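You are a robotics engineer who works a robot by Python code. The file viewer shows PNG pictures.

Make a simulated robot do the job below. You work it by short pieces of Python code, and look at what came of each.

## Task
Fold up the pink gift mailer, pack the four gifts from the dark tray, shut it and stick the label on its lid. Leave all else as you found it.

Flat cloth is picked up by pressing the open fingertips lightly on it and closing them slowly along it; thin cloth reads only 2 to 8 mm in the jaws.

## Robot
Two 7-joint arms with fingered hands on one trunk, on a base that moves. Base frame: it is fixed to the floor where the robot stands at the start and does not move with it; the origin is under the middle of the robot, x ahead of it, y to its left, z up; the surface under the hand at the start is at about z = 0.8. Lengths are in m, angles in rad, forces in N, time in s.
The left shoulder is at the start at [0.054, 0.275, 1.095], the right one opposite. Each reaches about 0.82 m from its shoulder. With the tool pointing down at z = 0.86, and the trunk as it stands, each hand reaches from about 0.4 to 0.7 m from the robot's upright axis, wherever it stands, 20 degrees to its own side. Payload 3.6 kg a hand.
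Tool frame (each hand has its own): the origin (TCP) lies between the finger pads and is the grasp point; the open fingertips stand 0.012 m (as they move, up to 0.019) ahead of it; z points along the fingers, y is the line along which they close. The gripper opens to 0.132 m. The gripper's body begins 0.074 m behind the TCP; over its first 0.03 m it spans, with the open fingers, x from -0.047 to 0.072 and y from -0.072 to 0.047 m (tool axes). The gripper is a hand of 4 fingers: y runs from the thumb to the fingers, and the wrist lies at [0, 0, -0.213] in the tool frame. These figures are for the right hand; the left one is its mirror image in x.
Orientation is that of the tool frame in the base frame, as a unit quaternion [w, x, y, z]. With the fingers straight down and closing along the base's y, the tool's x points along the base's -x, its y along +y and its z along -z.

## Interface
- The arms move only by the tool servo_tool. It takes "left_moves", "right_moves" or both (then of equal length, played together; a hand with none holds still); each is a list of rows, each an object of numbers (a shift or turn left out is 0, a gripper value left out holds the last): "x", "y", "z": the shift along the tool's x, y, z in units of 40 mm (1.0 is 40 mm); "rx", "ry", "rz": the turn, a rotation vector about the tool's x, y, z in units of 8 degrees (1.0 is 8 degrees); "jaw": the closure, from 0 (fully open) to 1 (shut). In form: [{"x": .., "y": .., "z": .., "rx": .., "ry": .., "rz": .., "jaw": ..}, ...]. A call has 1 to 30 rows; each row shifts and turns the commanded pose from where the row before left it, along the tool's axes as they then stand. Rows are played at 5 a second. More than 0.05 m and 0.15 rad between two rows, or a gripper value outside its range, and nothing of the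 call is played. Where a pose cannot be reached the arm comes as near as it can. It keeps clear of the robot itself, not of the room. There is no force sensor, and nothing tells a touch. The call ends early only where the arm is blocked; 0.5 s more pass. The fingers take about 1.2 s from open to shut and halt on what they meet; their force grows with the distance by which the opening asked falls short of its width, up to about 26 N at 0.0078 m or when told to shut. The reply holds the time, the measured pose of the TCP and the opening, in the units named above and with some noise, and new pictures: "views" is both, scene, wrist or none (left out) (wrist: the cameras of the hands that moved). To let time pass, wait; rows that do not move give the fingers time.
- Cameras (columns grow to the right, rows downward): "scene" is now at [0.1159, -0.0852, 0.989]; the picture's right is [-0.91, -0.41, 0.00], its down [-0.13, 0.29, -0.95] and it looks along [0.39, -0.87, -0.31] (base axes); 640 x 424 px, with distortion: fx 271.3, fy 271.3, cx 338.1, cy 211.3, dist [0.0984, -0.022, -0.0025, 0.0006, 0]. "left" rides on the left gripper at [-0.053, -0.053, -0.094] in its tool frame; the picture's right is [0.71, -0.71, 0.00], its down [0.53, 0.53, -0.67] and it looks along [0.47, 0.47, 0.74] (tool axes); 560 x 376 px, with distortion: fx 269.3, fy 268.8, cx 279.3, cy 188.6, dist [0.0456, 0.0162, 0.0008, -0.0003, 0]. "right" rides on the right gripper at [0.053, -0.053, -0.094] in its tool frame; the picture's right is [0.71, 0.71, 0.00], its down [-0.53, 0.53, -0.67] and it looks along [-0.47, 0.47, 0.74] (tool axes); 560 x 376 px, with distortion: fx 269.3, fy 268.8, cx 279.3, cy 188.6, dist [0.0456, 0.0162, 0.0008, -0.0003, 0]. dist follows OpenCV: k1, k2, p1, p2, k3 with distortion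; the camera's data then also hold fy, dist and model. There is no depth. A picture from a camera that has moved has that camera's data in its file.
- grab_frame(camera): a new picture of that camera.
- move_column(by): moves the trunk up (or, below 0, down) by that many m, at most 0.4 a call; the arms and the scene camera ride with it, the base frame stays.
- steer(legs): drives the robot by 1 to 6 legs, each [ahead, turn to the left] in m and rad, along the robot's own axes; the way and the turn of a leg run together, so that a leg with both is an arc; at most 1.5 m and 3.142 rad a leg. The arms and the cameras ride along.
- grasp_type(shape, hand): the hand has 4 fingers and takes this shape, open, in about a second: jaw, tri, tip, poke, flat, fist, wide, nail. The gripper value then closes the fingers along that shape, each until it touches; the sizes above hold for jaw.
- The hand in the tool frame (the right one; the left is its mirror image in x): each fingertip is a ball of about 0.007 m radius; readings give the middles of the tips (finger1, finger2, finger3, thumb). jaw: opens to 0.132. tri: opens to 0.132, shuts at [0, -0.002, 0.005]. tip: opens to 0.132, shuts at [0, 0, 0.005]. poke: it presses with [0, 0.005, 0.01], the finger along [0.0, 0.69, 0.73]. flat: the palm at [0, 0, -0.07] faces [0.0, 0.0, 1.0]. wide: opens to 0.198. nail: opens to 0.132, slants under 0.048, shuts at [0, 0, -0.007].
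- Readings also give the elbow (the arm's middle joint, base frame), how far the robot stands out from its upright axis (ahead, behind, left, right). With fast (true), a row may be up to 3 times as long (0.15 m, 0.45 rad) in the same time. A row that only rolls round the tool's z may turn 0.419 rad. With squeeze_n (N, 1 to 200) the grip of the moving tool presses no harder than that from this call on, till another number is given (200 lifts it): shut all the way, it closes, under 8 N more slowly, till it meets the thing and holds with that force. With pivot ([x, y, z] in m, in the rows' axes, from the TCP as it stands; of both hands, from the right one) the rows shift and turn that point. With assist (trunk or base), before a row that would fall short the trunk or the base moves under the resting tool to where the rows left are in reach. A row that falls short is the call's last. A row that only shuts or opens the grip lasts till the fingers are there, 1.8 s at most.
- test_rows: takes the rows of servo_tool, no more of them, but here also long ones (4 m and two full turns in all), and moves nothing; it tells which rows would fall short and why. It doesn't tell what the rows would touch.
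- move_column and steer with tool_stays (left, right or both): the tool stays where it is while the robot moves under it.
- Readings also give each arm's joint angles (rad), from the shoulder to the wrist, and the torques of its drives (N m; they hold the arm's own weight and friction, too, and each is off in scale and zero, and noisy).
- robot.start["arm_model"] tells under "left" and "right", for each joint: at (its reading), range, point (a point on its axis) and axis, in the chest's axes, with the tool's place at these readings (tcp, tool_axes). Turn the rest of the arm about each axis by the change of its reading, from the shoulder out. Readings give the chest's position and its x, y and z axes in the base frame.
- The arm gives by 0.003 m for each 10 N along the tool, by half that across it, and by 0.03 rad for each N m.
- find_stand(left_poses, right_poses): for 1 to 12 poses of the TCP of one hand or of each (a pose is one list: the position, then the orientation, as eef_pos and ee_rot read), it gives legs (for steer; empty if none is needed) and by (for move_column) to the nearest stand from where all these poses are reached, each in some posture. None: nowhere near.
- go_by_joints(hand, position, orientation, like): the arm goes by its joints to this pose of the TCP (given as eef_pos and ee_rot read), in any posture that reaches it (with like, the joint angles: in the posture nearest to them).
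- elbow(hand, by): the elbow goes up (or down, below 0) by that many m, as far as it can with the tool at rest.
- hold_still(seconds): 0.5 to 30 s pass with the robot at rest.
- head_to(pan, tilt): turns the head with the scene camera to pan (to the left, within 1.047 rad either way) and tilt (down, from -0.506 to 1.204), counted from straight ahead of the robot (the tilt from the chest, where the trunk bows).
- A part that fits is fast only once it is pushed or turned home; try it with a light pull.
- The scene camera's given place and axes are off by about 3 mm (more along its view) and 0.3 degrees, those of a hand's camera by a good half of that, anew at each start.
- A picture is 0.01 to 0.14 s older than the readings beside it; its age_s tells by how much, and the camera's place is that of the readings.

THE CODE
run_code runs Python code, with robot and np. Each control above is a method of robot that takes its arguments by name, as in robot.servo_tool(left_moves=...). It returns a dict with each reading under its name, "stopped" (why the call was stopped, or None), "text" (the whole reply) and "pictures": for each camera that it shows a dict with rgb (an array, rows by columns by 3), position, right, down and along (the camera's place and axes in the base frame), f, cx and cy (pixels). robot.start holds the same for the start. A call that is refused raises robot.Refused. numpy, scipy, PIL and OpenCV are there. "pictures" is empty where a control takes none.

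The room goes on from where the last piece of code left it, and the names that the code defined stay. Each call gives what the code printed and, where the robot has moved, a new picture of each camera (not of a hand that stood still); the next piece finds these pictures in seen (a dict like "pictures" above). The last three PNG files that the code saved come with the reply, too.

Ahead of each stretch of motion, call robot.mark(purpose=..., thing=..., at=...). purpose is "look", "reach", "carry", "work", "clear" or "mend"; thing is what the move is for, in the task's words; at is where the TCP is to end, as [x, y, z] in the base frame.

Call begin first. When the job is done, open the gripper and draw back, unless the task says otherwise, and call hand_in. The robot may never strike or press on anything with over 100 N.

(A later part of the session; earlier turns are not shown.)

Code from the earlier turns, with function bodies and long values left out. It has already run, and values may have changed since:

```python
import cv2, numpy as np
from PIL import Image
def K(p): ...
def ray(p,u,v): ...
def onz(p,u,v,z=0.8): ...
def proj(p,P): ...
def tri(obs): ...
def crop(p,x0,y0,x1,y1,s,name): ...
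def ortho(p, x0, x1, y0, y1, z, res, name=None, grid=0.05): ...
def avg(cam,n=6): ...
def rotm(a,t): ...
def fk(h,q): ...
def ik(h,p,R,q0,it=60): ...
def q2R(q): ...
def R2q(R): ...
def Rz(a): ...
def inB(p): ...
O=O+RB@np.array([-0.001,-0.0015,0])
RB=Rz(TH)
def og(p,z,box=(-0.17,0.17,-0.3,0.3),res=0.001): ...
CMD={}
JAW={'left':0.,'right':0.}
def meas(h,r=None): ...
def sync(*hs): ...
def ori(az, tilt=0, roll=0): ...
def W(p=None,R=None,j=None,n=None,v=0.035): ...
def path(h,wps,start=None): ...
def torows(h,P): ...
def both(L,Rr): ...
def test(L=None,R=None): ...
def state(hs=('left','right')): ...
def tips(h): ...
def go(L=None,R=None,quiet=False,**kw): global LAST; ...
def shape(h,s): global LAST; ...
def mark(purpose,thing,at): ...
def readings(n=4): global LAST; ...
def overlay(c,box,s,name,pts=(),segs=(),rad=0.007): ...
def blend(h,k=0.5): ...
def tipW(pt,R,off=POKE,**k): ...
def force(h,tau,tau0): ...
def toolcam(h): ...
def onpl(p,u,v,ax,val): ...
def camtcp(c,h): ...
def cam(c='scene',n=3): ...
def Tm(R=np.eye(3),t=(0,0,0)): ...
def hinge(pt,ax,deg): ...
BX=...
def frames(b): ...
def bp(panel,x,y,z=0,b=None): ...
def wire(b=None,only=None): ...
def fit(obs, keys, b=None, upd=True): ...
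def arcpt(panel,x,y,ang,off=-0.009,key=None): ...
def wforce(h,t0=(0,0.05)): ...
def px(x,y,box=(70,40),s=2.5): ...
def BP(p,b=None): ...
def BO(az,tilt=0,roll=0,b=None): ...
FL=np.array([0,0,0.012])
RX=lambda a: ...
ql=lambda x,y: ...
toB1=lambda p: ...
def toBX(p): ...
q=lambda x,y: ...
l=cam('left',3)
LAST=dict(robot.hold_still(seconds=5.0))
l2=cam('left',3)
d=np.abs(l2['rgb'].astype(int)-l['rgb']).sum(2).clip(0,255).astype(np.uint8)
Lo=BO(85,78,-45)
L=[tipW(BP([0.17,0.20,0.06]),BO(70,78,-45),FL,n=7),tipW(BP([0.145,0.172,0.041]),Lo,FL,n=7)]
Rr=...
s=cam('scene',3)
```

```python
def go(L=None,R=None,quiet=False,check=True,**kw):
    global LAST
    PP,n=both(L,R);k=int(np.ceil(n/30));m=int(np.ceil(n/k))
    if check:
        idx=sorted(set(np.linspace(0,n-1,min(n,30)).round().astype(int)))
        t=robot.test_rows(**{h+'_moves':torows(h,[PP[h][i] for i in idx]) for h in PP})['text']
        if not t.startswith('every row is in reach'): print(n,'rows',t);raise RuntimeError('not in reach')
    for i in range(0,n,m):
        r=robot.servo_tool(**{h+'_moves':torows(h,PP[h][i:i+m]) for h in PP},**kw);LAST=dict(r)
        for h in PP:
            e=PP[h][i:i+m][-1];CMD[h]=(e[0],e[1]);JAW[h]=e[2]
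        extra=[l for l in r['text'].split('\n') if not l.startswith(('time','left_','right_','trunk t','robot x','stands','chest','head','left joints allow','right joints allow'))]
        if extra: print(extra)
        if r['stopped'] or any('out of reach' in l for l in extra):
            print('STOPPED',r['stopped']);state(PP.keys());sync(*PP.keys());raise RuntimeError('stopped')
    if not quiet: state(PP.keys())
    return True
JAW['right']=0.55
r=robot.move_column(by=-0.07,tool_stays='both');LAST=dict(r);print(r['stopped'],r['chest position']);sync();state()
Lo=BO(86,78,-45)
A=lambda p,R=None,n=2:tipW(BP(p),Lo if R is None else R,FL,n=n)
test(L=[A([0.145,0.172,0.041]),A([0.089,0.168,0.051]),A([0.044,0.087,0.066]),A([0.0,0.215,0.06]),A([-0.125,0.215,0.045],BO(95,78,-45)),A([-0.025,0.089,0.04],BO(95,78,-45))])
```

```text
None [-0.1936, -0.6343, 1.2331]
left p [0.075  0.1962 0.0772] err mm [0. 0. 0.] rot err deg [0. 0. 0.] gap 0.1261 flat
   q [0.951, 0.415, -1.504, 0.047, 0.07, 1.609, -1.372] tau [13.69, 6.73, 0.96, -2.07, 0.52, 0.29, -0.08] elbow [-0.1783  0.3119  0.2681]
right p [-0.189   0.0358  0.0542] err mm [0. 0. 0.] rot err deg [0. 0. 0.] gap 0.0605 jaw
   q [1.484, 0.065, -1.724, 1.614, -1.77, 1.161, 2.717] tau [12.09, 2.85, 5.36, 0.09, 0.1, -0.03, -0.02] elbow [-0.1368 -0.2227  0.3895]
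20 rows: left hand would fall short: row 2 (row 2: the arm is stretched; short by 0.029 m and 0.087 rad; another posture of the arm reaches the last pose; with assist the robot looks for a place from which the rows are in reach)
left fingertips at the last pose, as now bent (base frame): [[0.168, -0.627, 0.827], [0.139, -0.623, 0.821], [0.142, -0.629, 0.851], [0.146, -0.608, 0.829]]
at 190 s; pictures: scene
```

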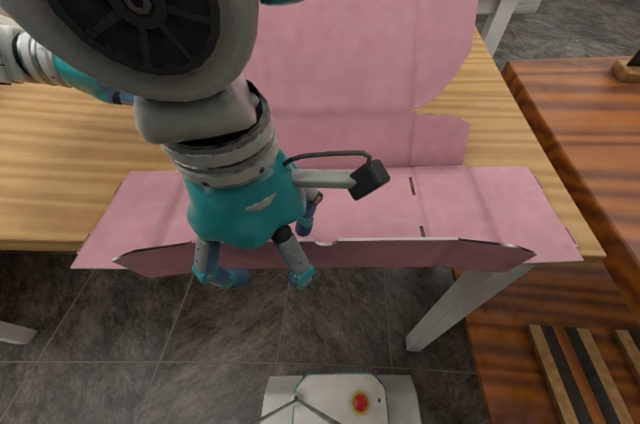

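```python
print(r['text'])
q=np.array(LAST['left_joint angles'])
for q4 in [0.035,0.1,0.2,0.3,0.5,0.8]:
    qq=q.copy();qq[3]=q4;p,R,P,Ax=fk('left',qq);print(q4,np.linalg.norm(P[5]-P[1]))
z=[dict(x=0,y=0,z=0)]
print(robot.test_rows(left_moves=z)['text'])
test(L=[W(CMD['left'][0]+[-0.02,0,0])])
test(L=[W(CMD['left'][0]+[-0.02,0,0],Rz(0.15)@CMD['left'][1])])
print(tips('left')@RB.T+O)
```

```text
time: 189.5
left_eef_pos: [0.3898, -0.5615, 0.8772]
left_ee_rot: [-0.292, -0.236, 0.739, -0.559]
left_finger_gap: 0.1261
left_shape: flat
left_fingertips: [[-0.0169, 0.0004, 0.0119], [0.0003, 0.0239, 0.0135], [0.0181, -0.0001, 0.0128], [0.0003, 0.0185, -0.0027]]
left_joint angles: [0.951, 0.415, -1.504, 0.047, 0.07, 1.609, -1.372]
left_joint torques: [13.69, 6.73, 0.96, -2.07, 0.52, 0.29, -0.08]
left_elbow: [0.1771, -0.3817, 1.0681]
left hand out of reach, approached as far as the arm can: row 1
right_eef_pos: [0.0923, -0.6447, 0.8542]
right_ee_rot: [0.001, -0.234, 0.972, -0.002]
right_finger_gap: 0.0605
right_shape: jaw
right_fingertips: [[0.0356, -0.0006, 0.0051], [-0.0004, 0.0367, 0.0046], [-0.0363, -0.0002, 0.0056], [0.0, -0.0359, 0.0051]]
right_joint angles: [1.484, 0.065, -1.724, 1.614, -1.77, 1.161, 2.717]
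right_joint torques: [12.09, 2.85, 5.36, 0.09, 0.1, -0.03, -0.02]
right_elbow: [0.0728, -0.9077, 1.1895]
trunk travel left (down, up): [-0.509, 0.167]
robot x, y, heading: [-0.1967, -0.6345, -0.274]
stands out: [0.641, 0.259, 0.482, 0.354]
chest position: [-0.1936, -0.6343, 1.2331]
chest axes: [[0.9626, -0.2708, -0.0095], [0.2708, 0.9626, 0.0001], [0.0091, -0.0027, 1.0]]
head pan, tilt: [0.0, 0.948]
0.035 0.6009316421202497
0.1 0.6021659544566391
0.2 0.6028247382411899
0.3 0.6019791304106754
0.5 0.5957870069412882
0.8 0.5753912368128773
every row is in reach
left fingertips at the last pose, as now bent (base frame): [[0.399, -0.573, 0.862], [0.37, -0.569, 0.857], [0.374, -0.575, 0.887], [0.377, -0.554, 0.865]]
1 rows: left hand would fall short: row 1 (row 1: joint 4 at its end (1 is at the shoulder); short by 0.019 m and 0.0 rad; another posture of the arm reaches the last pose; with assist the robot looks for a place from which the rows are in reach)
left fingertips at the last pose, as now bent (base frame): [[0.38, -0.568, 0.862], [0.351, -0.563, 0.857], [0.355, -0.569, 0.887], [0.358, -0.549, 0.865]]
2 rows: left hand would fall short: row 1, 2 (row 1: joint 4 at its end (1 is at the shoulder); short by 0.01 m and 0.07 rad; another posture of the arm reaches the last pose; with assist the robot looks for a place from which the rows are in reach)
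left fingertips at the last pose, as now bent (base frame): [[0.381, -0.566, 0.863], [0.352, -0.566, 0.857], [0.357, -0.571, 0.887], [0.357, -0.551, 0.865]]
[[ 0.3997 -0.5725  0.8627]
 [ 0.3712 -0.5682  0.8582]
 [ 0.3747 -0.5743  0.8872]
 [ 0.3775 -0.554   0.8652]]
at 190 s; pictures: scene
```

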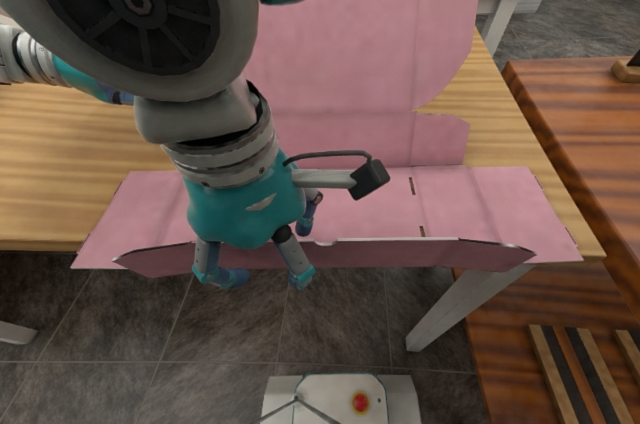

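```python
def toChest(p,R):
    C=np.array(LAST['chest axes']).T;return C.T@(O+RB@p-np.array(LAST['chest position'])),C.T@RB@R
def fromChest(p): return RB.T@(np.array(LAST['chest axes']).T@p+np.array(LAST['chest position'])-O)
def gj(h,p,R,like,run=True):
    global LAST
    q0=np.array(LAST[h+'_joint angles']);q1,e=ik(h,*toChest(p,R),like);print('ik',q1,e)
    for f in np.linspace(0,1,6):
        pp,RR,P,Ax=fk(h,q0+(q1-q0)*f);print('  tcp',toBX(fromChest(pp)),'wrist',toBX(fromChest(P[5])))
    if run:
        LAST=dict(robot.go_by_joints(hand=h,position=(O+RB@p).tolist(),orientation=[float(x) for x in R2q(RB@R)],like=q1.tolist()));CMD[h]=(p,R);print(LAST['stopped']);state([h])
Rt=BO(96,78,-45);pt=BP([0.16,0.215,0.08])-Rt@FL
mark('mend','left elbow, locked straight',pt)
gj('left',pt,Rt,[0.9,0.75,-1.47,0.8,0.15,1.1,-1.43])
r=robot.move_column(by=-0.07,tool_stays='both');LAST=dict(r);print(r['stopped'],r['chest position']);state()
```

```text
ik [ 0.9059  0.7738 -1.5132  0.746   0.0953  1.2601 -1.4313] 3.588248022923626e-05
  tcp [0.1834 0.2146 0.0795] wrist [0.1647 0.4221 0.1229]
  tcp [0.1836 0.2184 0.0774] wrist [0.1641 0.4259 0.1207]
  tcp [0.1811 0.2216 0.0767] wrist [0.1609 0.429  0.12  ]
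  tcp [0.1762 0.2241 0.0773] wrist [0.1554 0.4314 0.1208]
  tcp [0.1687 0.2258 0.0792] wrist [0.1474 0.4329 0.123 ]
  tcp [0.1588 0.2267 0.0825] wrist [0.137  0.4337 0.1267]
None
left p [0.0495 0.2083 0.0818] err mm [-0.8 -0.1 -0.7] rot err deg [-0.3  0.3 -0.3] gap 0.1261 flat
   q [0.906, 0.771, -1.503, 0.74, 0.086, 1.271, -1.419] tau [13.44, 8.53, 3.64, -1.19, 0.45, 0.31, -0.05] elbow [-0.2021  0.4114  0.3033]
None [-0.1918, -0.6355, 1.1639]
left p [0.0507 0.2081 0.0831] err mm [ 0.4 -0.4  0.6] rot err deg [ 0.1  0.1 -0. ] gap 0.1261 flat
   q [0.995, 0.997, -1.487, 1.103, 0.082, 1.107, -1.335] tau [12.48, 8.18, 4.36, -1.22, 0.5, 0.39, -0.09] elbow [-0.2142  0.4582  0.287 ]
right p [-0.1886  0.0353  0.0564] err mm [ 0.4 -0.5  2.2] rot err deg [0. 0. 0.] gap 0.0605 jaw
   q [1.606, 0.14, -1.602, 1.738, -1.672, 1.257, 2.749] tau [11.73, 3.03, 5.41, -0.63, 0.04, -0.08, -0.09] elbow [-0.1244 -0.2321  0.3641]
at 193 s; pictures: scene, left
```

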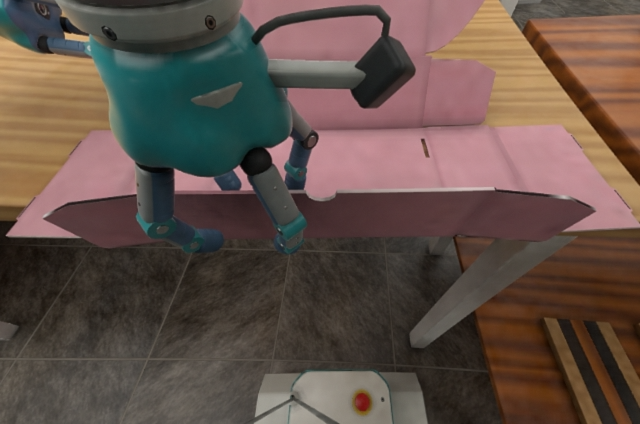

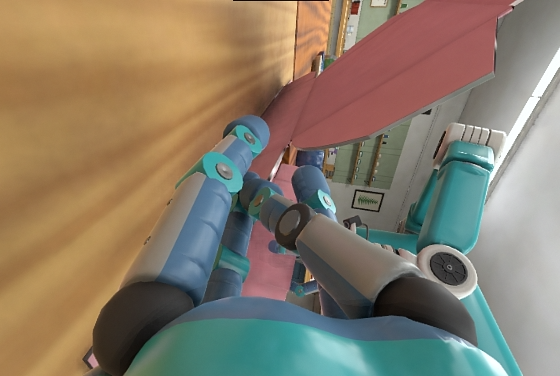

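```python
blend('right',0.5)
mark('reach','base and left back ear of the mailer',BP([0.012,-0.05,0.01]))
Lo=BO(87,78,-45)
L=[A([0.15,0.20,0.05],BO(90,78,-45),n=8),A([0.145,0.172,0.041],n=8)]
Rr=[W(BP([-0.083,0.056,0.12]),n=3),W(n=1),W(BP([-0.03,0.0,0.125]),BO(135),j=0.4,n=3),W(BP([0.010,-0.05,0.10]),j=0.15,n=3),W(BP([0.012,-0.05,0.025]),j=0.0,n=4),W(BP([0.012,-0.05,0.009]),n=3)]
go(L,Rr)
mark('work','left back ear of the mailer',BP([0.044,0.1,0.066]))
go(L=[A([0.118,0.171,0.043]),A([0.089,0.168,0.051]),A([0.071,0.153,0.056]),A([0.060,0.131,0.059])])
s=cam('scene',2);l=cam('left',2)
b=dict(BX,B=68,eBL=85)
overlay(s,(0,0,640,300),2,'a.png',np.r_[tips('right'),tips('left')],wire(b));overlay(l,(0,0,560,376),2,'b.png',tips('left'),wire(b,only=['B','eBL','L']));
```

```text
left p [0.0382 0.1654 0.0449] err mm [0.5 0.  1.4] rot err deg [-0.2  0.   0.1] gap 0.1261 flat
   q [0.99, 0.794, -1.506, 0.887, 0.003, 1.257, -1.368] tau [13.28, 8.67, 4.03, -0.63, 0.52, 0.35, -0.06] elbow [-0.1905  0.4123  0.2547]
right p [-0.0931 -0.0693  0.012 ] err mm [0.1 0.6 3. ] rot err deg [ 0.1 -0.1 -0.2] gap 0.1321 jaw
   q [1.438, 0.44, -1.644, 1.712, -1.747, 1.197, 2.37] tau [10.46, 3.11, 2.55, -0.61, -0.26, -0.42, 0.01] elbow [-0.1155 -0.3373  0.3361]
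left p [-0.0474  0.1241  0.0616] err mm [-0.6  0.7  0.1] rot err deg [-0.1  0.1 -0.1] gap 0.1261 flat
   q [0.939, 1.023, -1.52, 1.494, 0.024, 0.881, -1.433] tau [11.36, 7.4, 4.65, -0.05, 0.43, 0.55, -0.07] elbow [-0.2255  0.4687  0.2804]
at 199 s; pictures: scene, right, left, a.png, b.png
```

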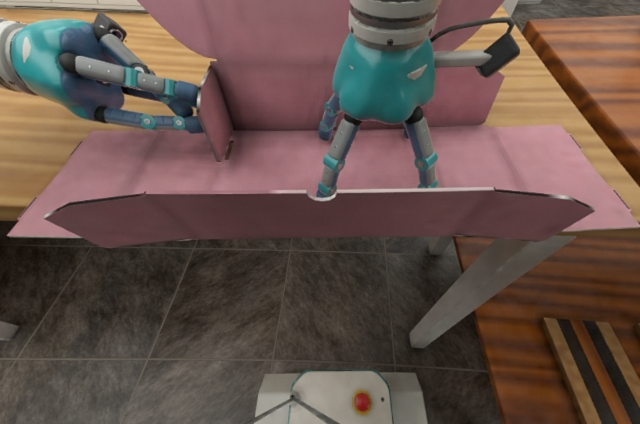

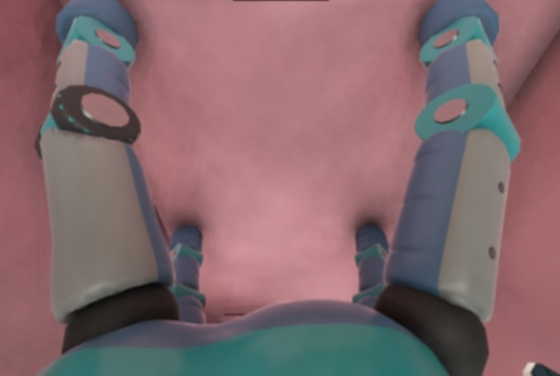

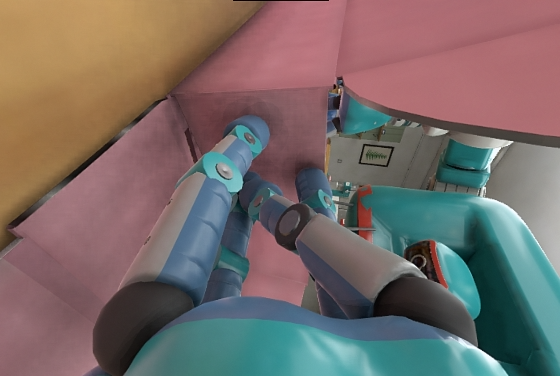

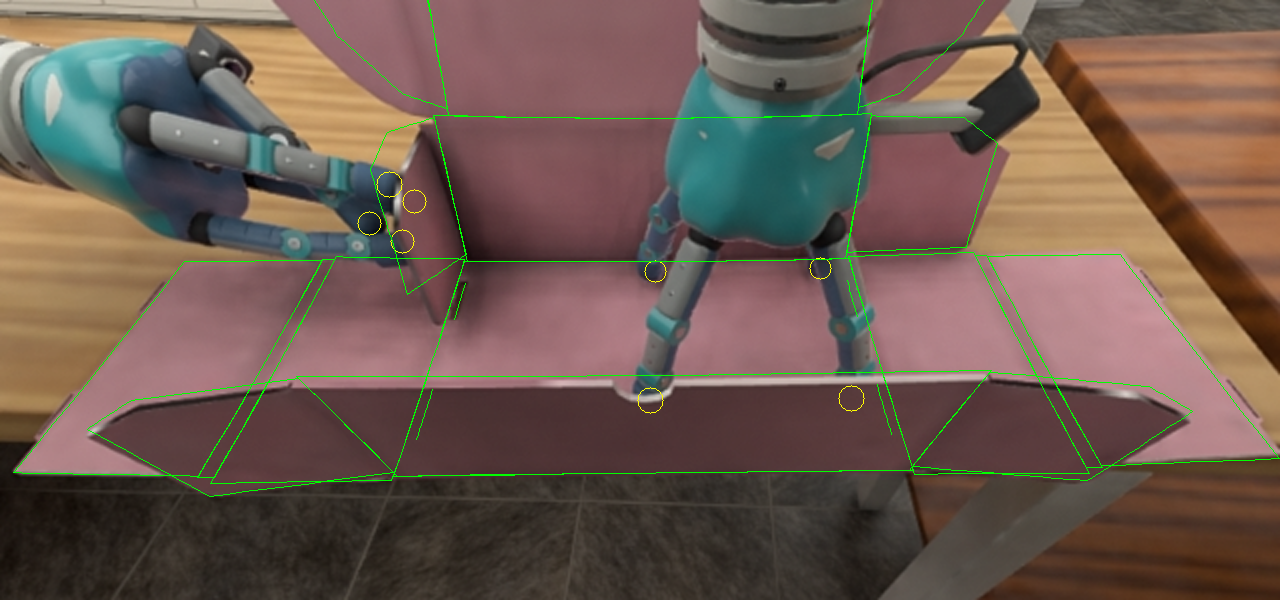

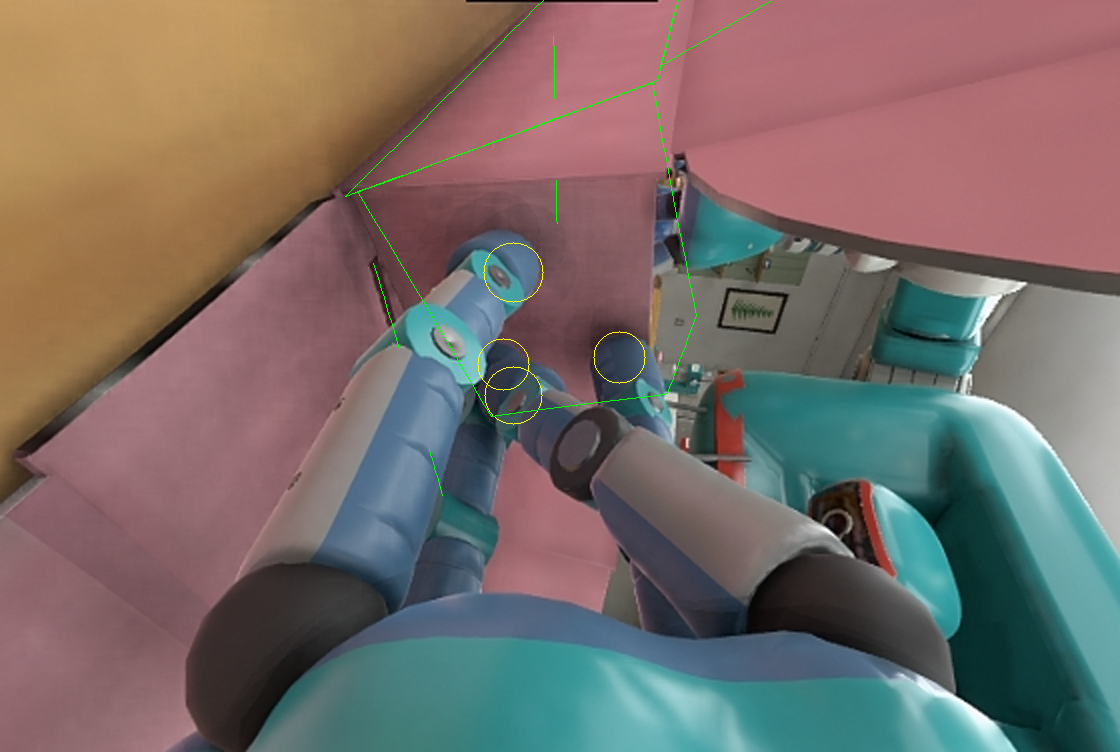

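```python
go(L=[A([0.046,0.112,0.057]),A([0.036,0.088,0.056])])
s=cam('scene',2);l=cam('left',2)
b=dict(BX,B=80,eBL=135)
overlay(s,(0,0,640,300),2,'a.png',np.r_[tips('right'),tips('left')],wire(b));overlay(l,(0,0,560,376),2,'b.png',tips('left'),wire(b,only=['B','eBL','L']));
```

```text
left p [-0.0721  0.0797  0.0578] err mm [-1.8 -0.4 -0.7] rot err deg [-0.2 -0.1 -0. ] gap 0.1261 flat
   q [0.918, 0.983, -1.508, 1.616, 0.01, 0.721, -1.438] tau [11.51, 7.72, 4.55, 0.17, 0.4, 0.43, -0.09] elbow [-0.2237  0.4613  0.2686]
at 200 s; pictures: scene, left, a.png, b.png
```

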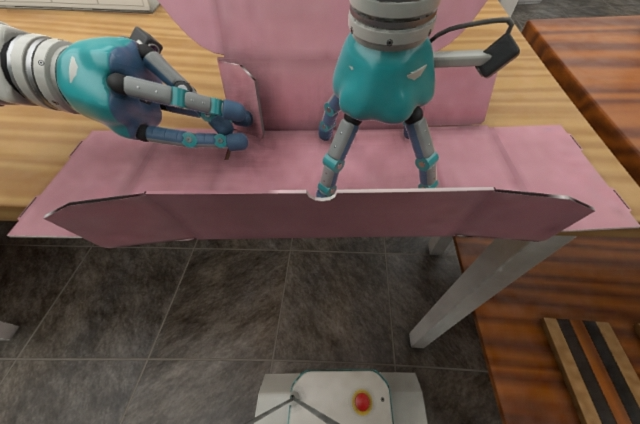

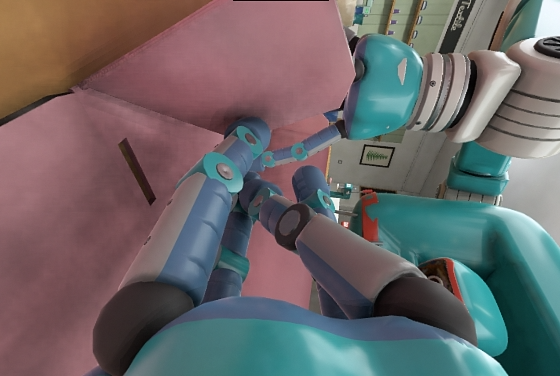

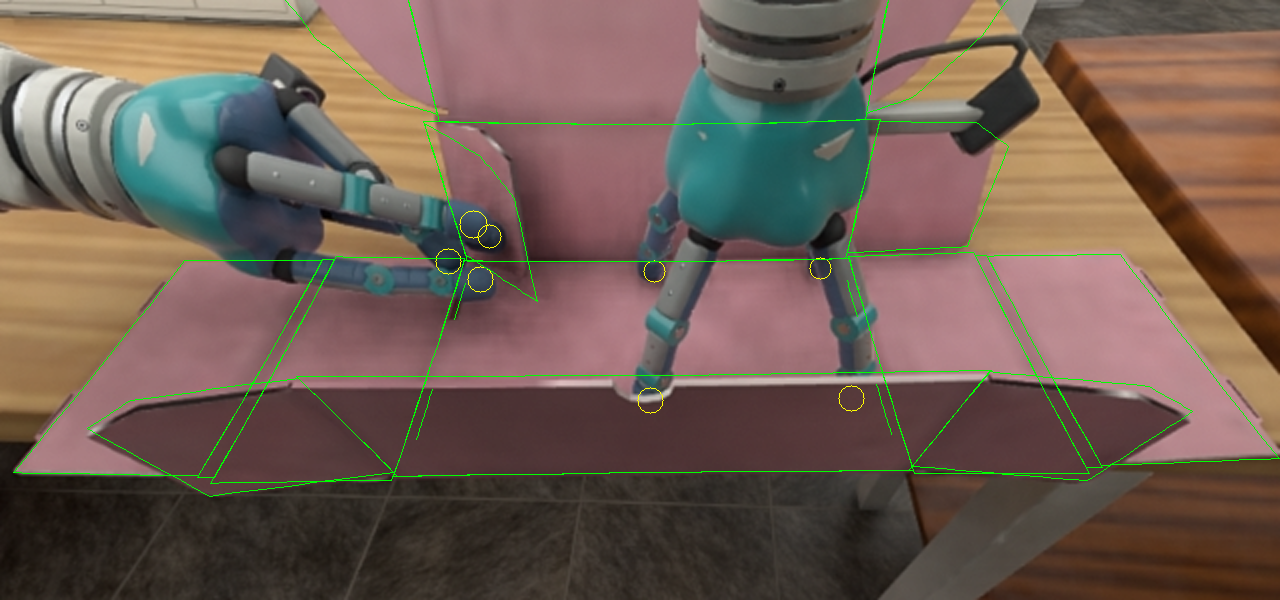

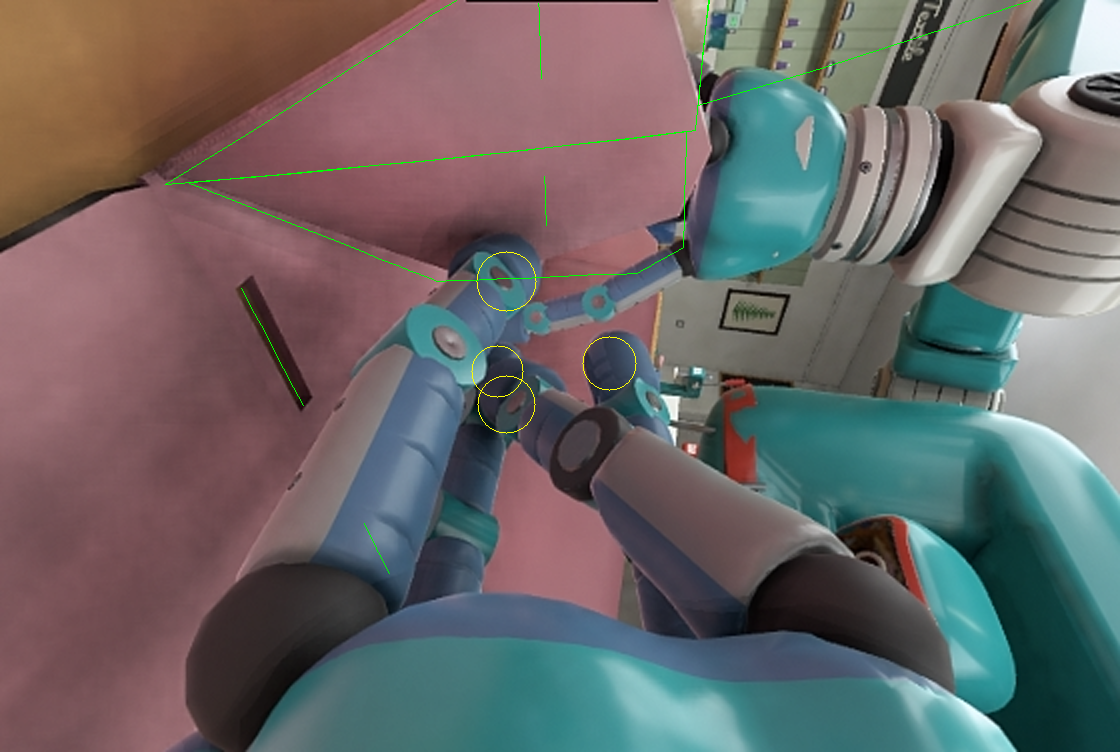

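```python
q2=lambda x,y:px(x,y,(0,0),2)
fit([(s,*q2(512,160),'eBL',.14,.196),(s,*q2(529,280),'eBL',.083,.196),(s,*q2(440,112),'L',.158,.115),(l,*q2(650,226),'eBL',.14,.196),(l,*q2(706,160),'eBL',.153,.173)],['B','eBL'],dict(BX,B=62,eBL=133),False)
go(L=[A([0.046,0.082,0.054])],quiet=True)
LAST=dict(robot.hold_still(seconds=8.0));s_a=cam('scene',2)
mark('reach','left front ear of the mailer',BP([-0.125,0.185,0.04]))
Lf=BO(95,78,-45)
go(L=[A([0.035,0.12,0.06]),A([0.02,0.17,0.06],BO(91,78,-45)),A([-0.03,0.222,0.055],Lf),A([-0.10,0.225,0.045],Lf),A([-0.127,0.205,0.04],Lf),A([-0.125,0.172,0.04],Lf)])
s=cam('scene',2);l=cam('left',2)
b=dict(BX,B=60,eBL=80)
overlay(s,(0,0,640,300),2,'a.png',np.r_[tips('right'),tips('left')],wire(b));overlay(s_a,(0,0,640,300),2,'b.png',[],wire(dict(BX,B=58,eBL=143),only=['B','eBL']));
```

```text
{'B': 66.8, 'eBL': 133.7} res [ 0.1  1.9  0.9  0.3  2.8  0.6 13.6 -1.7  6.2  2.9]
left p [-0.2338  0.1636  0.0427] err mm [0.1 1.4 0.2] rot err deg [-0.2  0.  -0.1] gap 0.0002 flat
   q [0.456, 1.374, -1.436, 2.086, 0.131, 0.59, -1.89] tau [5.62, 10.49, 3.16, 2.01, 0.16, 0.43, -0.01] elbow [-0.3595  0.5453  0.2934]
at 213 s; pictures: scene, left, a.png, b.png
```

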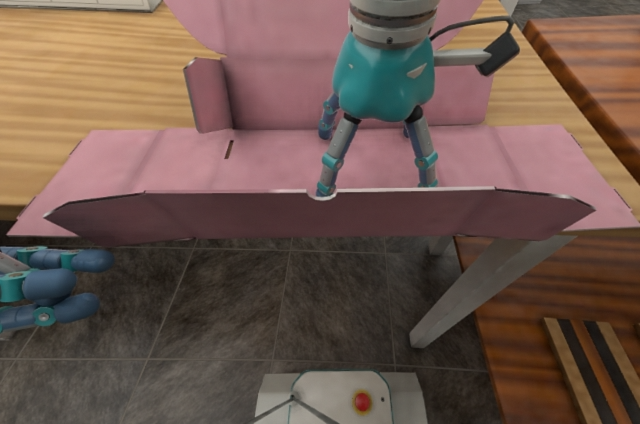

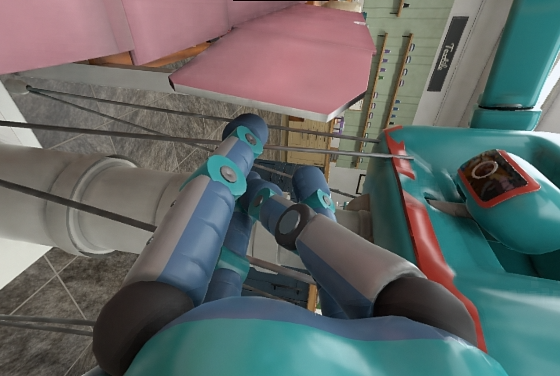

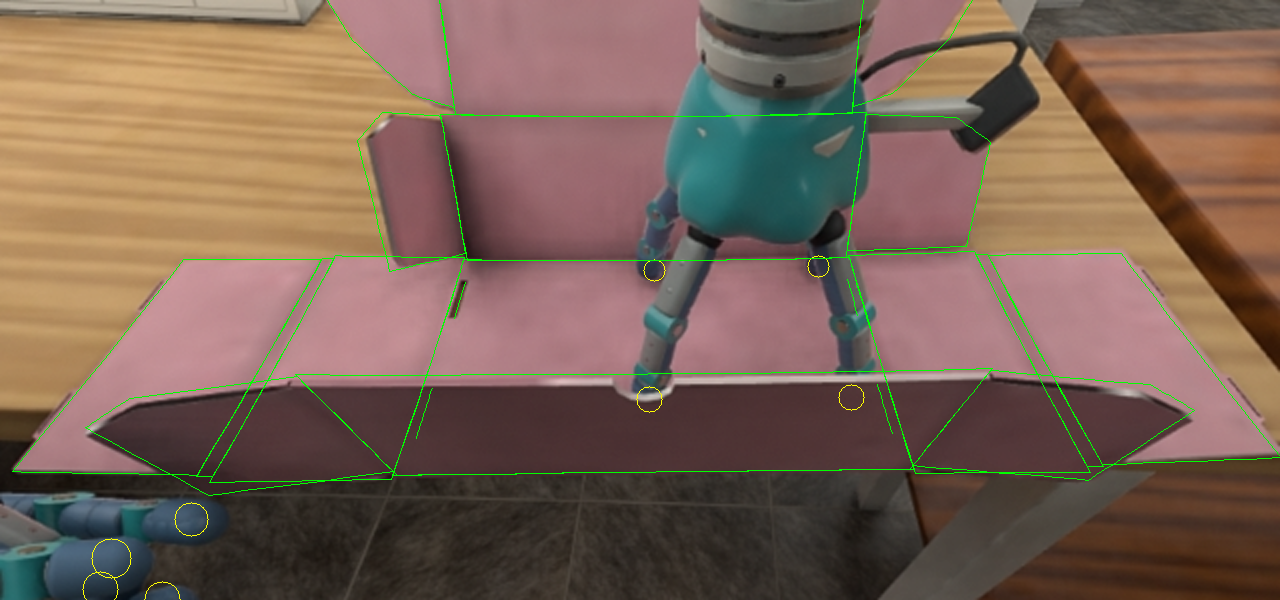

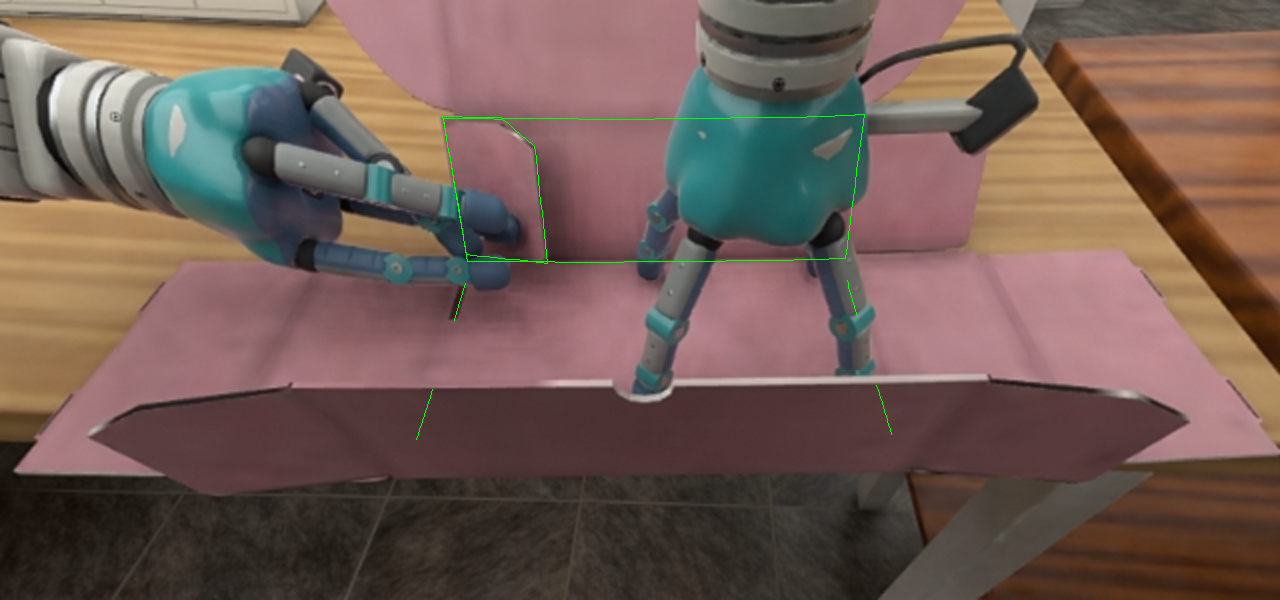

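```python
BX.update(B=60,eBL=82,F=84.5)
mark('work','left front ear of the mailer',BP([-0.031,0.095,0.04]))
go(L=[A([-0.10,0.172,0.04],Lf),A([-0.0625,0.166,0.04],Lf),A([-0.043,0.15,0.04],Lf),A([-0.035,0.131,0.04],Lf),A([-0.028,0.106,0.04],Lf),A([-0.032,0.082,0.04],Lf)])
s=cam('scene',2);l=cam('left',2)
b=dict(BX,F=78,eFL=142)
overlay(s,(0,0,640,300),2,'a.png',np.r_[tips('right'),tips('left')],wire(b));overlay(l,(0,0,560,376),2,'b.png',tips('left'),wire(b,only=['F','eFL']));
```

```text
left p [-0.1404  0.074   0.0431] err mm [-0.5  0.8  0.6] rot err deg [-0.2 -0.   0.1] gap 0.0002 flat
   q [0.721, 1.079, -1.471, 1.927, 0.164, 0.424, -1.714] tau [8.99, 6.84, 4.04, 2.2, 0.16, 0.59, -0.06] elbow [-0.2725  0.4925  0.2494]
at 216 s; pictures: scene, left, a.png, b.png
```

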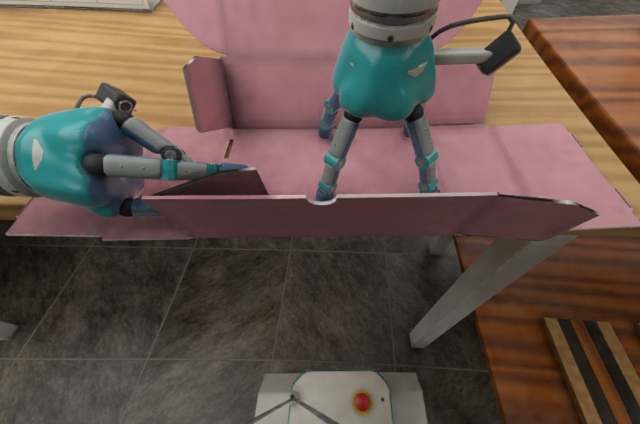

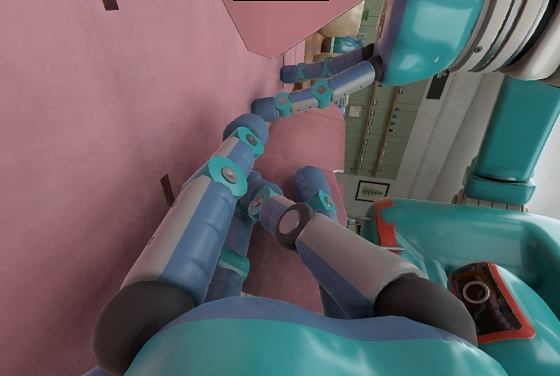

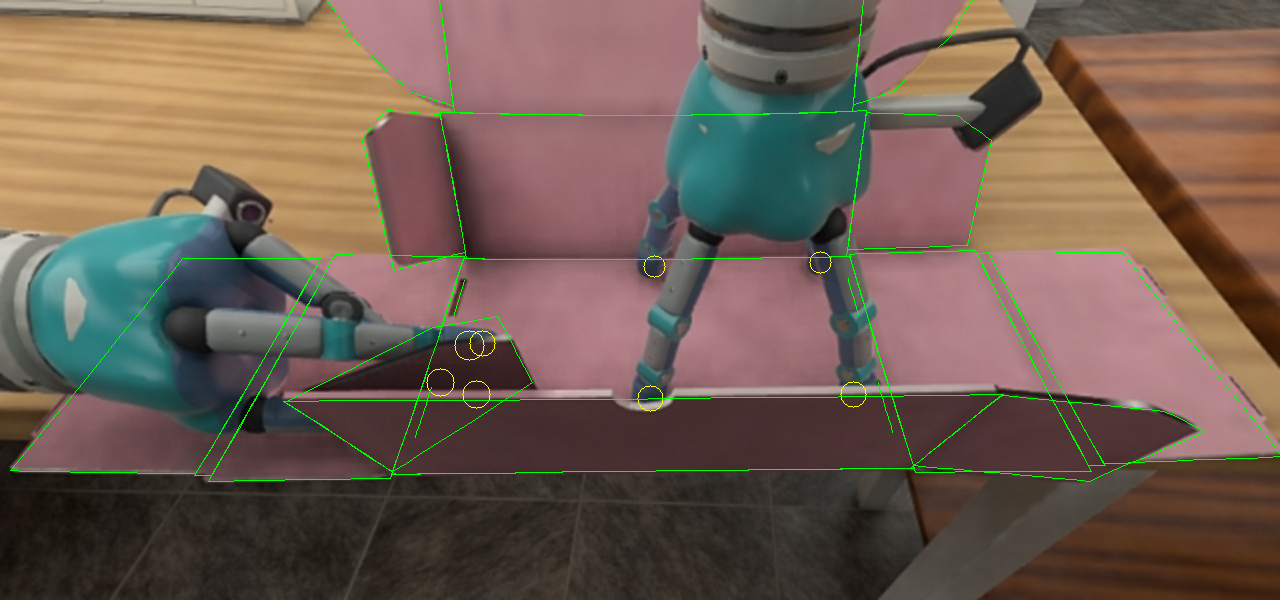

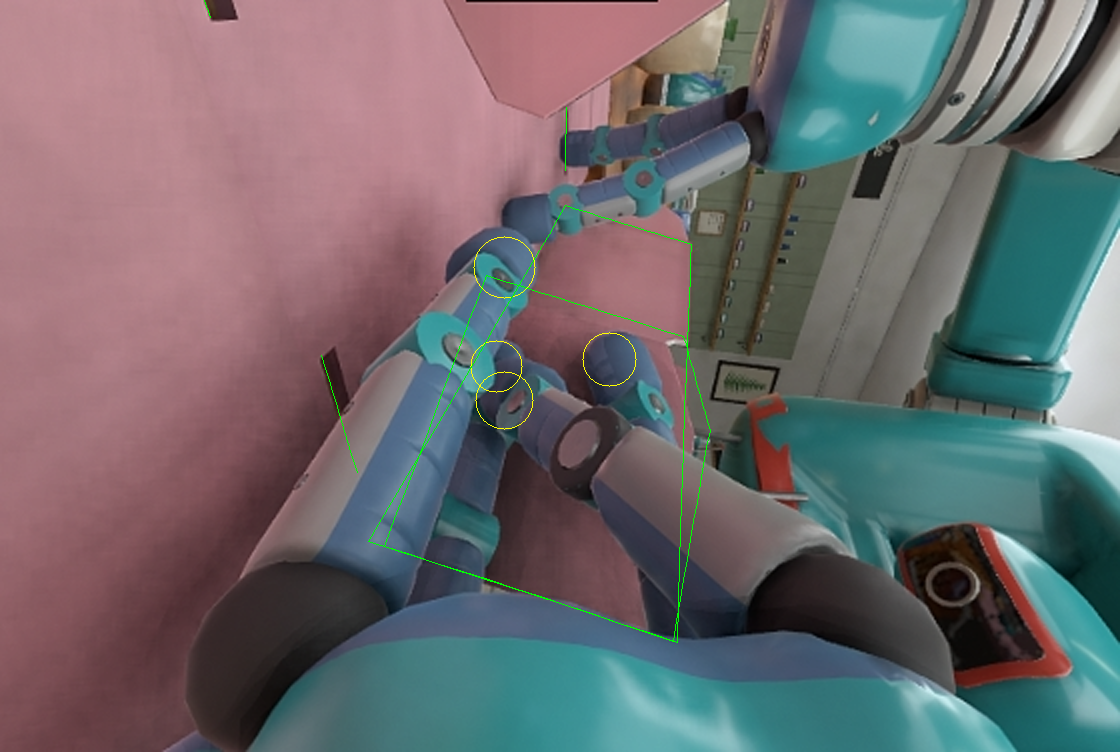

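```python
LAST=dict(robot.hold_still(seconds=6.0))
mark('reach','left side flap of the mailer',BP([-0.075,0.262,-0.015]))
Ls=BO(133,78,0)
L=[A([-0.03,0.12,0.043],Lf),A([-0.035,0.18,0.052],Lf),A([-0.08,0.245,0.05],BO(112,78,-25)),A([-0.118,0.29,0.022],Ls),A([-0.108,0.285,-0.018],Ls),A([-0.069,0.254,-0.018],Ls)]
go(L=L)
s=cam('scene',2);l=cam('left',2)
b=dict(BX,eFL=86)
overlay(s,(0,0,640,300),2,'a.png',np.r_[tips('right'),tips('left')],wire(b));overlay(l,(0,0,560,376),2,'b.png',tips('left'),wire(b,only=['iL','oL','eFL']));
print([toBX(t) for t in tips('left')])
```

```text
left p [-0.1851  0.2403 -0.0139] err mm [ 0.7 -1.3  1.6] rot err deg [-0.1 -0.  -0.2] gap 0.0002 flat
   q [-0.394, 1.049, -0.564, 1.958, 0.105, 0.401, -2.717] tau [0.37, 8.52, 2.55, 2.87, 0.13, 0.53, -0.09] elbow [-0.5246  0.5115  0.2057]
[array([-0.0544,  0.2639, -0.0163]), array([-0.0703,  0.2554, -0.0407]), array([-0.0817,  0.2405, -0.0165]), array([-0.08  ,  0.2652, -0.0299])]
at 225 s; pictures: scene, left, a.png, b.png
```

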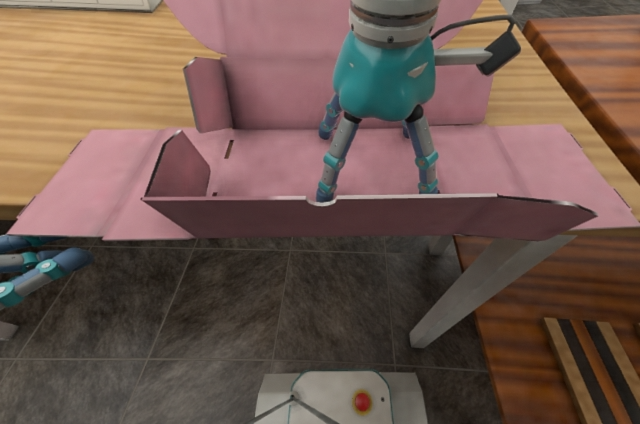

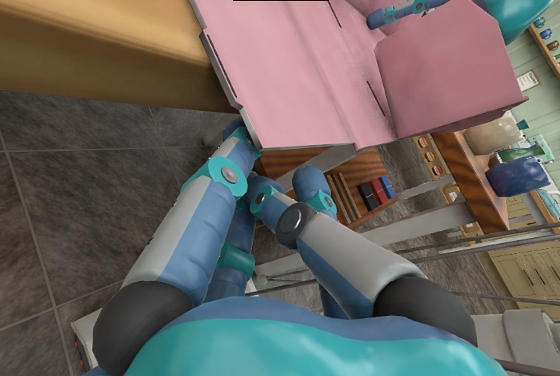

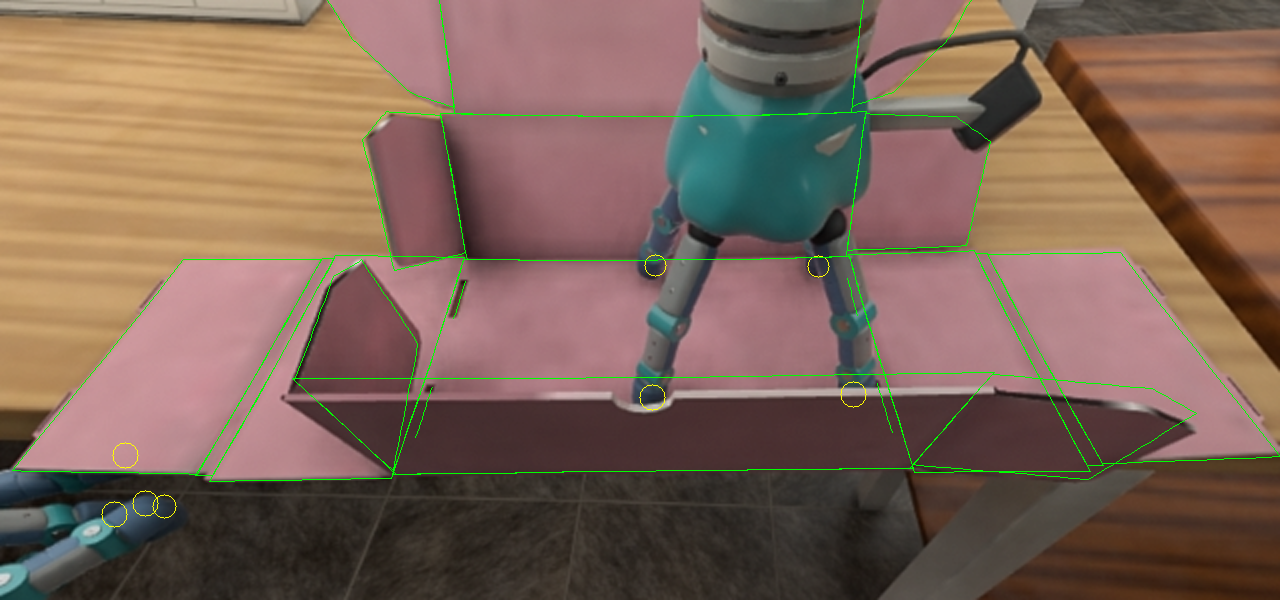

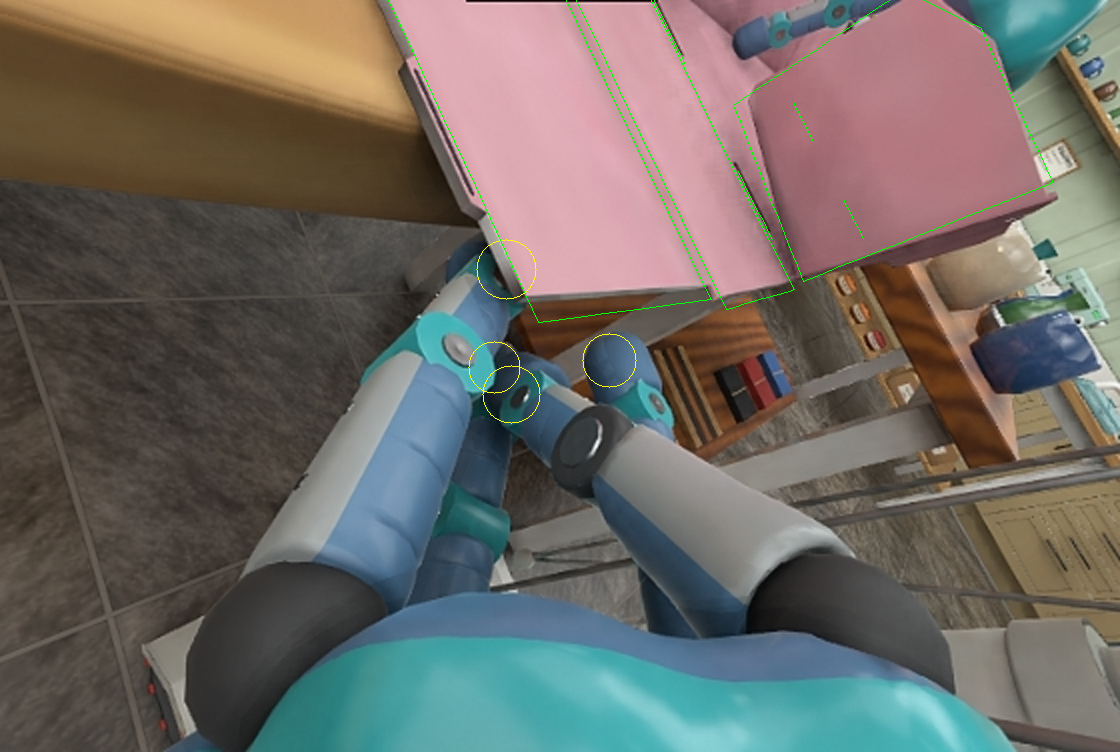

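```python
BX.update(eFL=85,F=80.5)
mark('work','left side wall of the mailer',BP([-0.02,0.135,0.145]))
go(L=[A([-0.069,0.254,0.01],Ls,3),A([-0.066,0.25,0.042],Ls,3),A([-0.045,0.24,0.068],BO(122,78,0)),A([-0.028,0.226,0.092],BO(110,78,0))])
s=cam('scene',2);crop(s,0,0,320,300,2,'a.png')
go(L=[A([-0.02,0.192,0.124],BO(102,78,0),3),A([-0.02,0.15,0.14],BO(100,78,0),3),A([-0.02,0.128,0.143],BO(100,78,0),2)])
s=cam('scene',2);l=cam('left',2)
b=dict(BX,oL=70,sL=25,iL=25)
overlay(s,(0,0,640,300),2,'b.png',np.r_[tips('right'),tips('left')],wire(b));
```

```text
left p [-0.1408  0.2165  0.0948] err mm [-0.3 -0.1  0.3] rot err deg [0.  0.2 0.1] gap 0.1259 flat
   q [0.052, 1.4, -0.724, 2.068, -0.077, 0.538, -2.203] tau [5.29, 10.62, 5.78, 1.42, 0.38, 0.35, -0.21] elbow [-0.4156  0.5563  0.2912]
left p [-0.1303  0.1216  0.1438] err mm [-0.8  2.4 -1.7] rot err deg [ 0.6 -0.   0.2] gap 0.0003 flat
   q [0.506, 1.332, -1.014, 2.194, -0.286, 0.374, -1.876] tau [9.82, 7.73, 6.47, 2.69, 0.8, 0.07, 0.14] elbow [-0.3359  0.5391  0.2935]
at 230 s; pictures: scene, left, a.png, b.png
```

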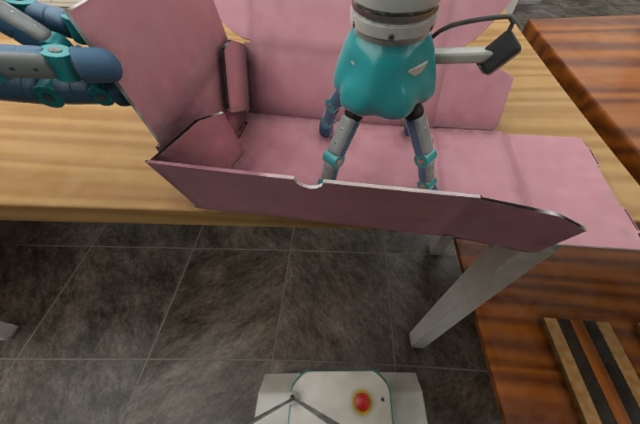

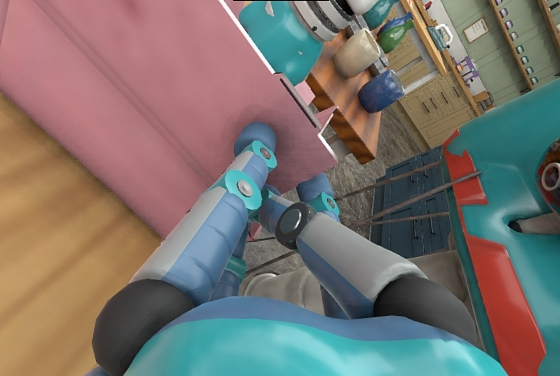

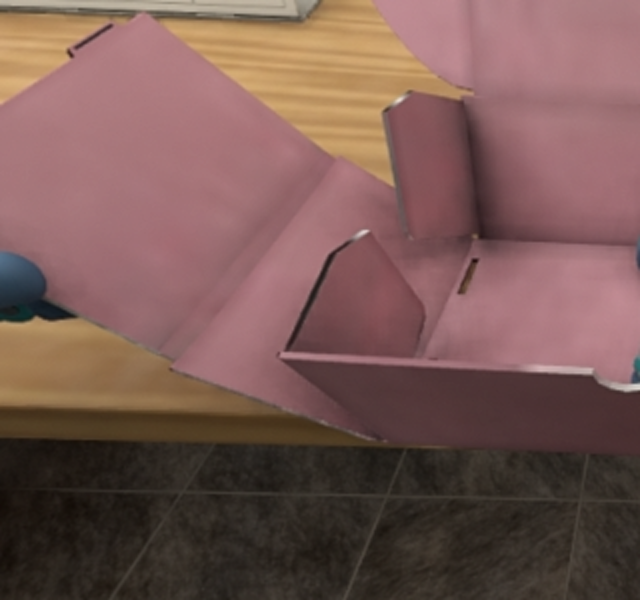

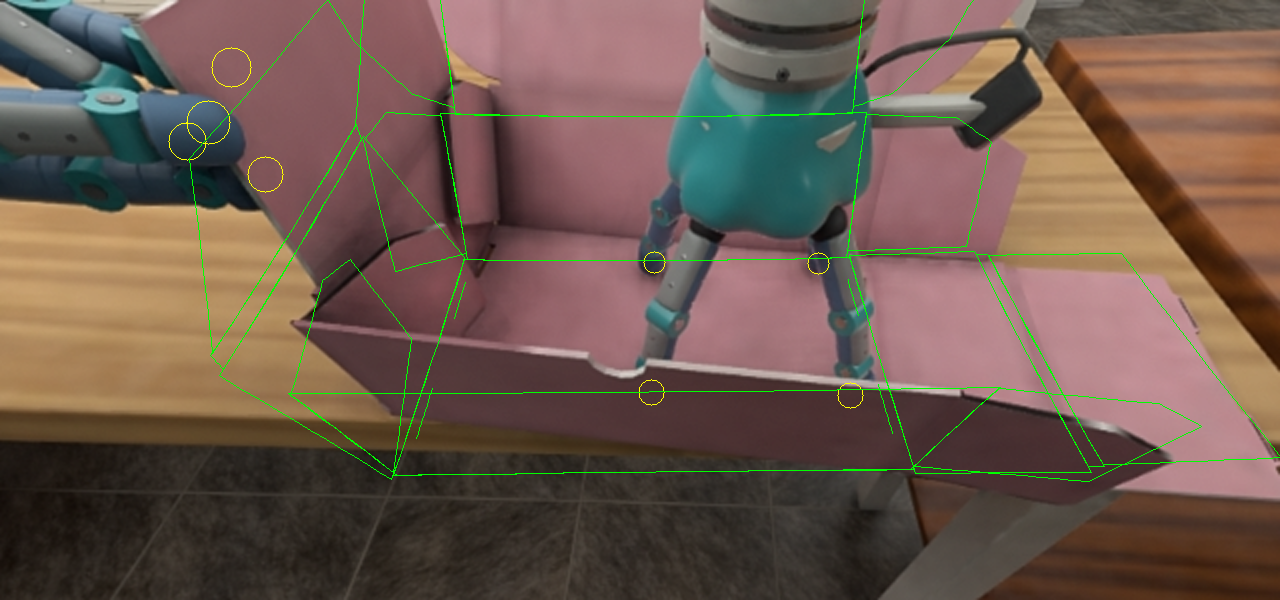

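```python
b=dict(BX,x=-0.097,y=-0.025,th=-8,oL=90,sL=5,iL=5,eFL=100,eBL=100)
b=fit([(s,*q2(292,322),'F',-.157,.121),(s,*q2(964,392),'F',-.157,-.121),(s,*q2(392,415),'F',-.079,.121),(s,*q2(1172,459),'eFR',-.14,-.196),(s,*q2(1163,275),'iR',.074,-.285),(s,*q2(485,260),'base',.042,.118),(s,*q2(499,225),'base',.079,.121),(s,*q2(498,80),'L',.158,.115),(s,*q2(1026,155),'eBR',.14,-.196),(s,*q2(442,227),'eFL',-.14,.196),(s,*q2(140,20),'iL',-.074,.285),(l,*q2(678,325),'iL',-.074,.285),(s,*q2(315,292),'oL',-.081,.201),(s,*q2(443,95),'eBL',.14,.196),(l,*q2(0,186),'oL',.081,.123)][:-1],['x','y','th','F','B','eFR','eFL','eBL','oL','sL','iL'],b,False)
overlay(s,(0,0,640,300),2,'a.png',np.r_[tips('right'),tips('left')],wire(b));overlay(l,(0,0,560,376),2,'b.png',tips('left'),wire(b,only=['iL','oL','sL']));
BX.update(b);print([toBX(t) for t in tips('left')]);print([toBX(t) for t in tips('right')])
```

```text
{'x': -0.089, 'y': -0.0208, 'th': -7.9, 'F': 79.3, 'B': 56.5, 'eFR': -6.5, 'eFL': 111.4, 'eBL': 95.9, 'oL': 93.1, 'sL': -3.4, 'iL': -0.0} res [ 0.4  0.2 -3.   0.2  3.3 -0.2  0.3 -0.  -1.8  3.2  0.1  1.7 -0.   1.2  1.   3.4 -0.9 -0.3  0.4 -1.2 -0.3  1.6 -1.2 -1.1 -0.3  3.  -0.1  0.8]
[array([-0.0439,  0.1288,  0.1415]), array([-0.0578,  0.1285,  0.114 ]), array([-0.0759,  0.1172,  0.141 ]), array([-0.0631,  0.1428,  0.1264])]
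[array([-0.0382, -0.1065,  0.0065]), array([-0.0522, -0.0045,  0.009 ]), array([0.0497, 0.0103, 0.0095]), array([ 0.0636, -0.0905,  0.0082])]
at 230 s; pictures: a.png, b.png
```

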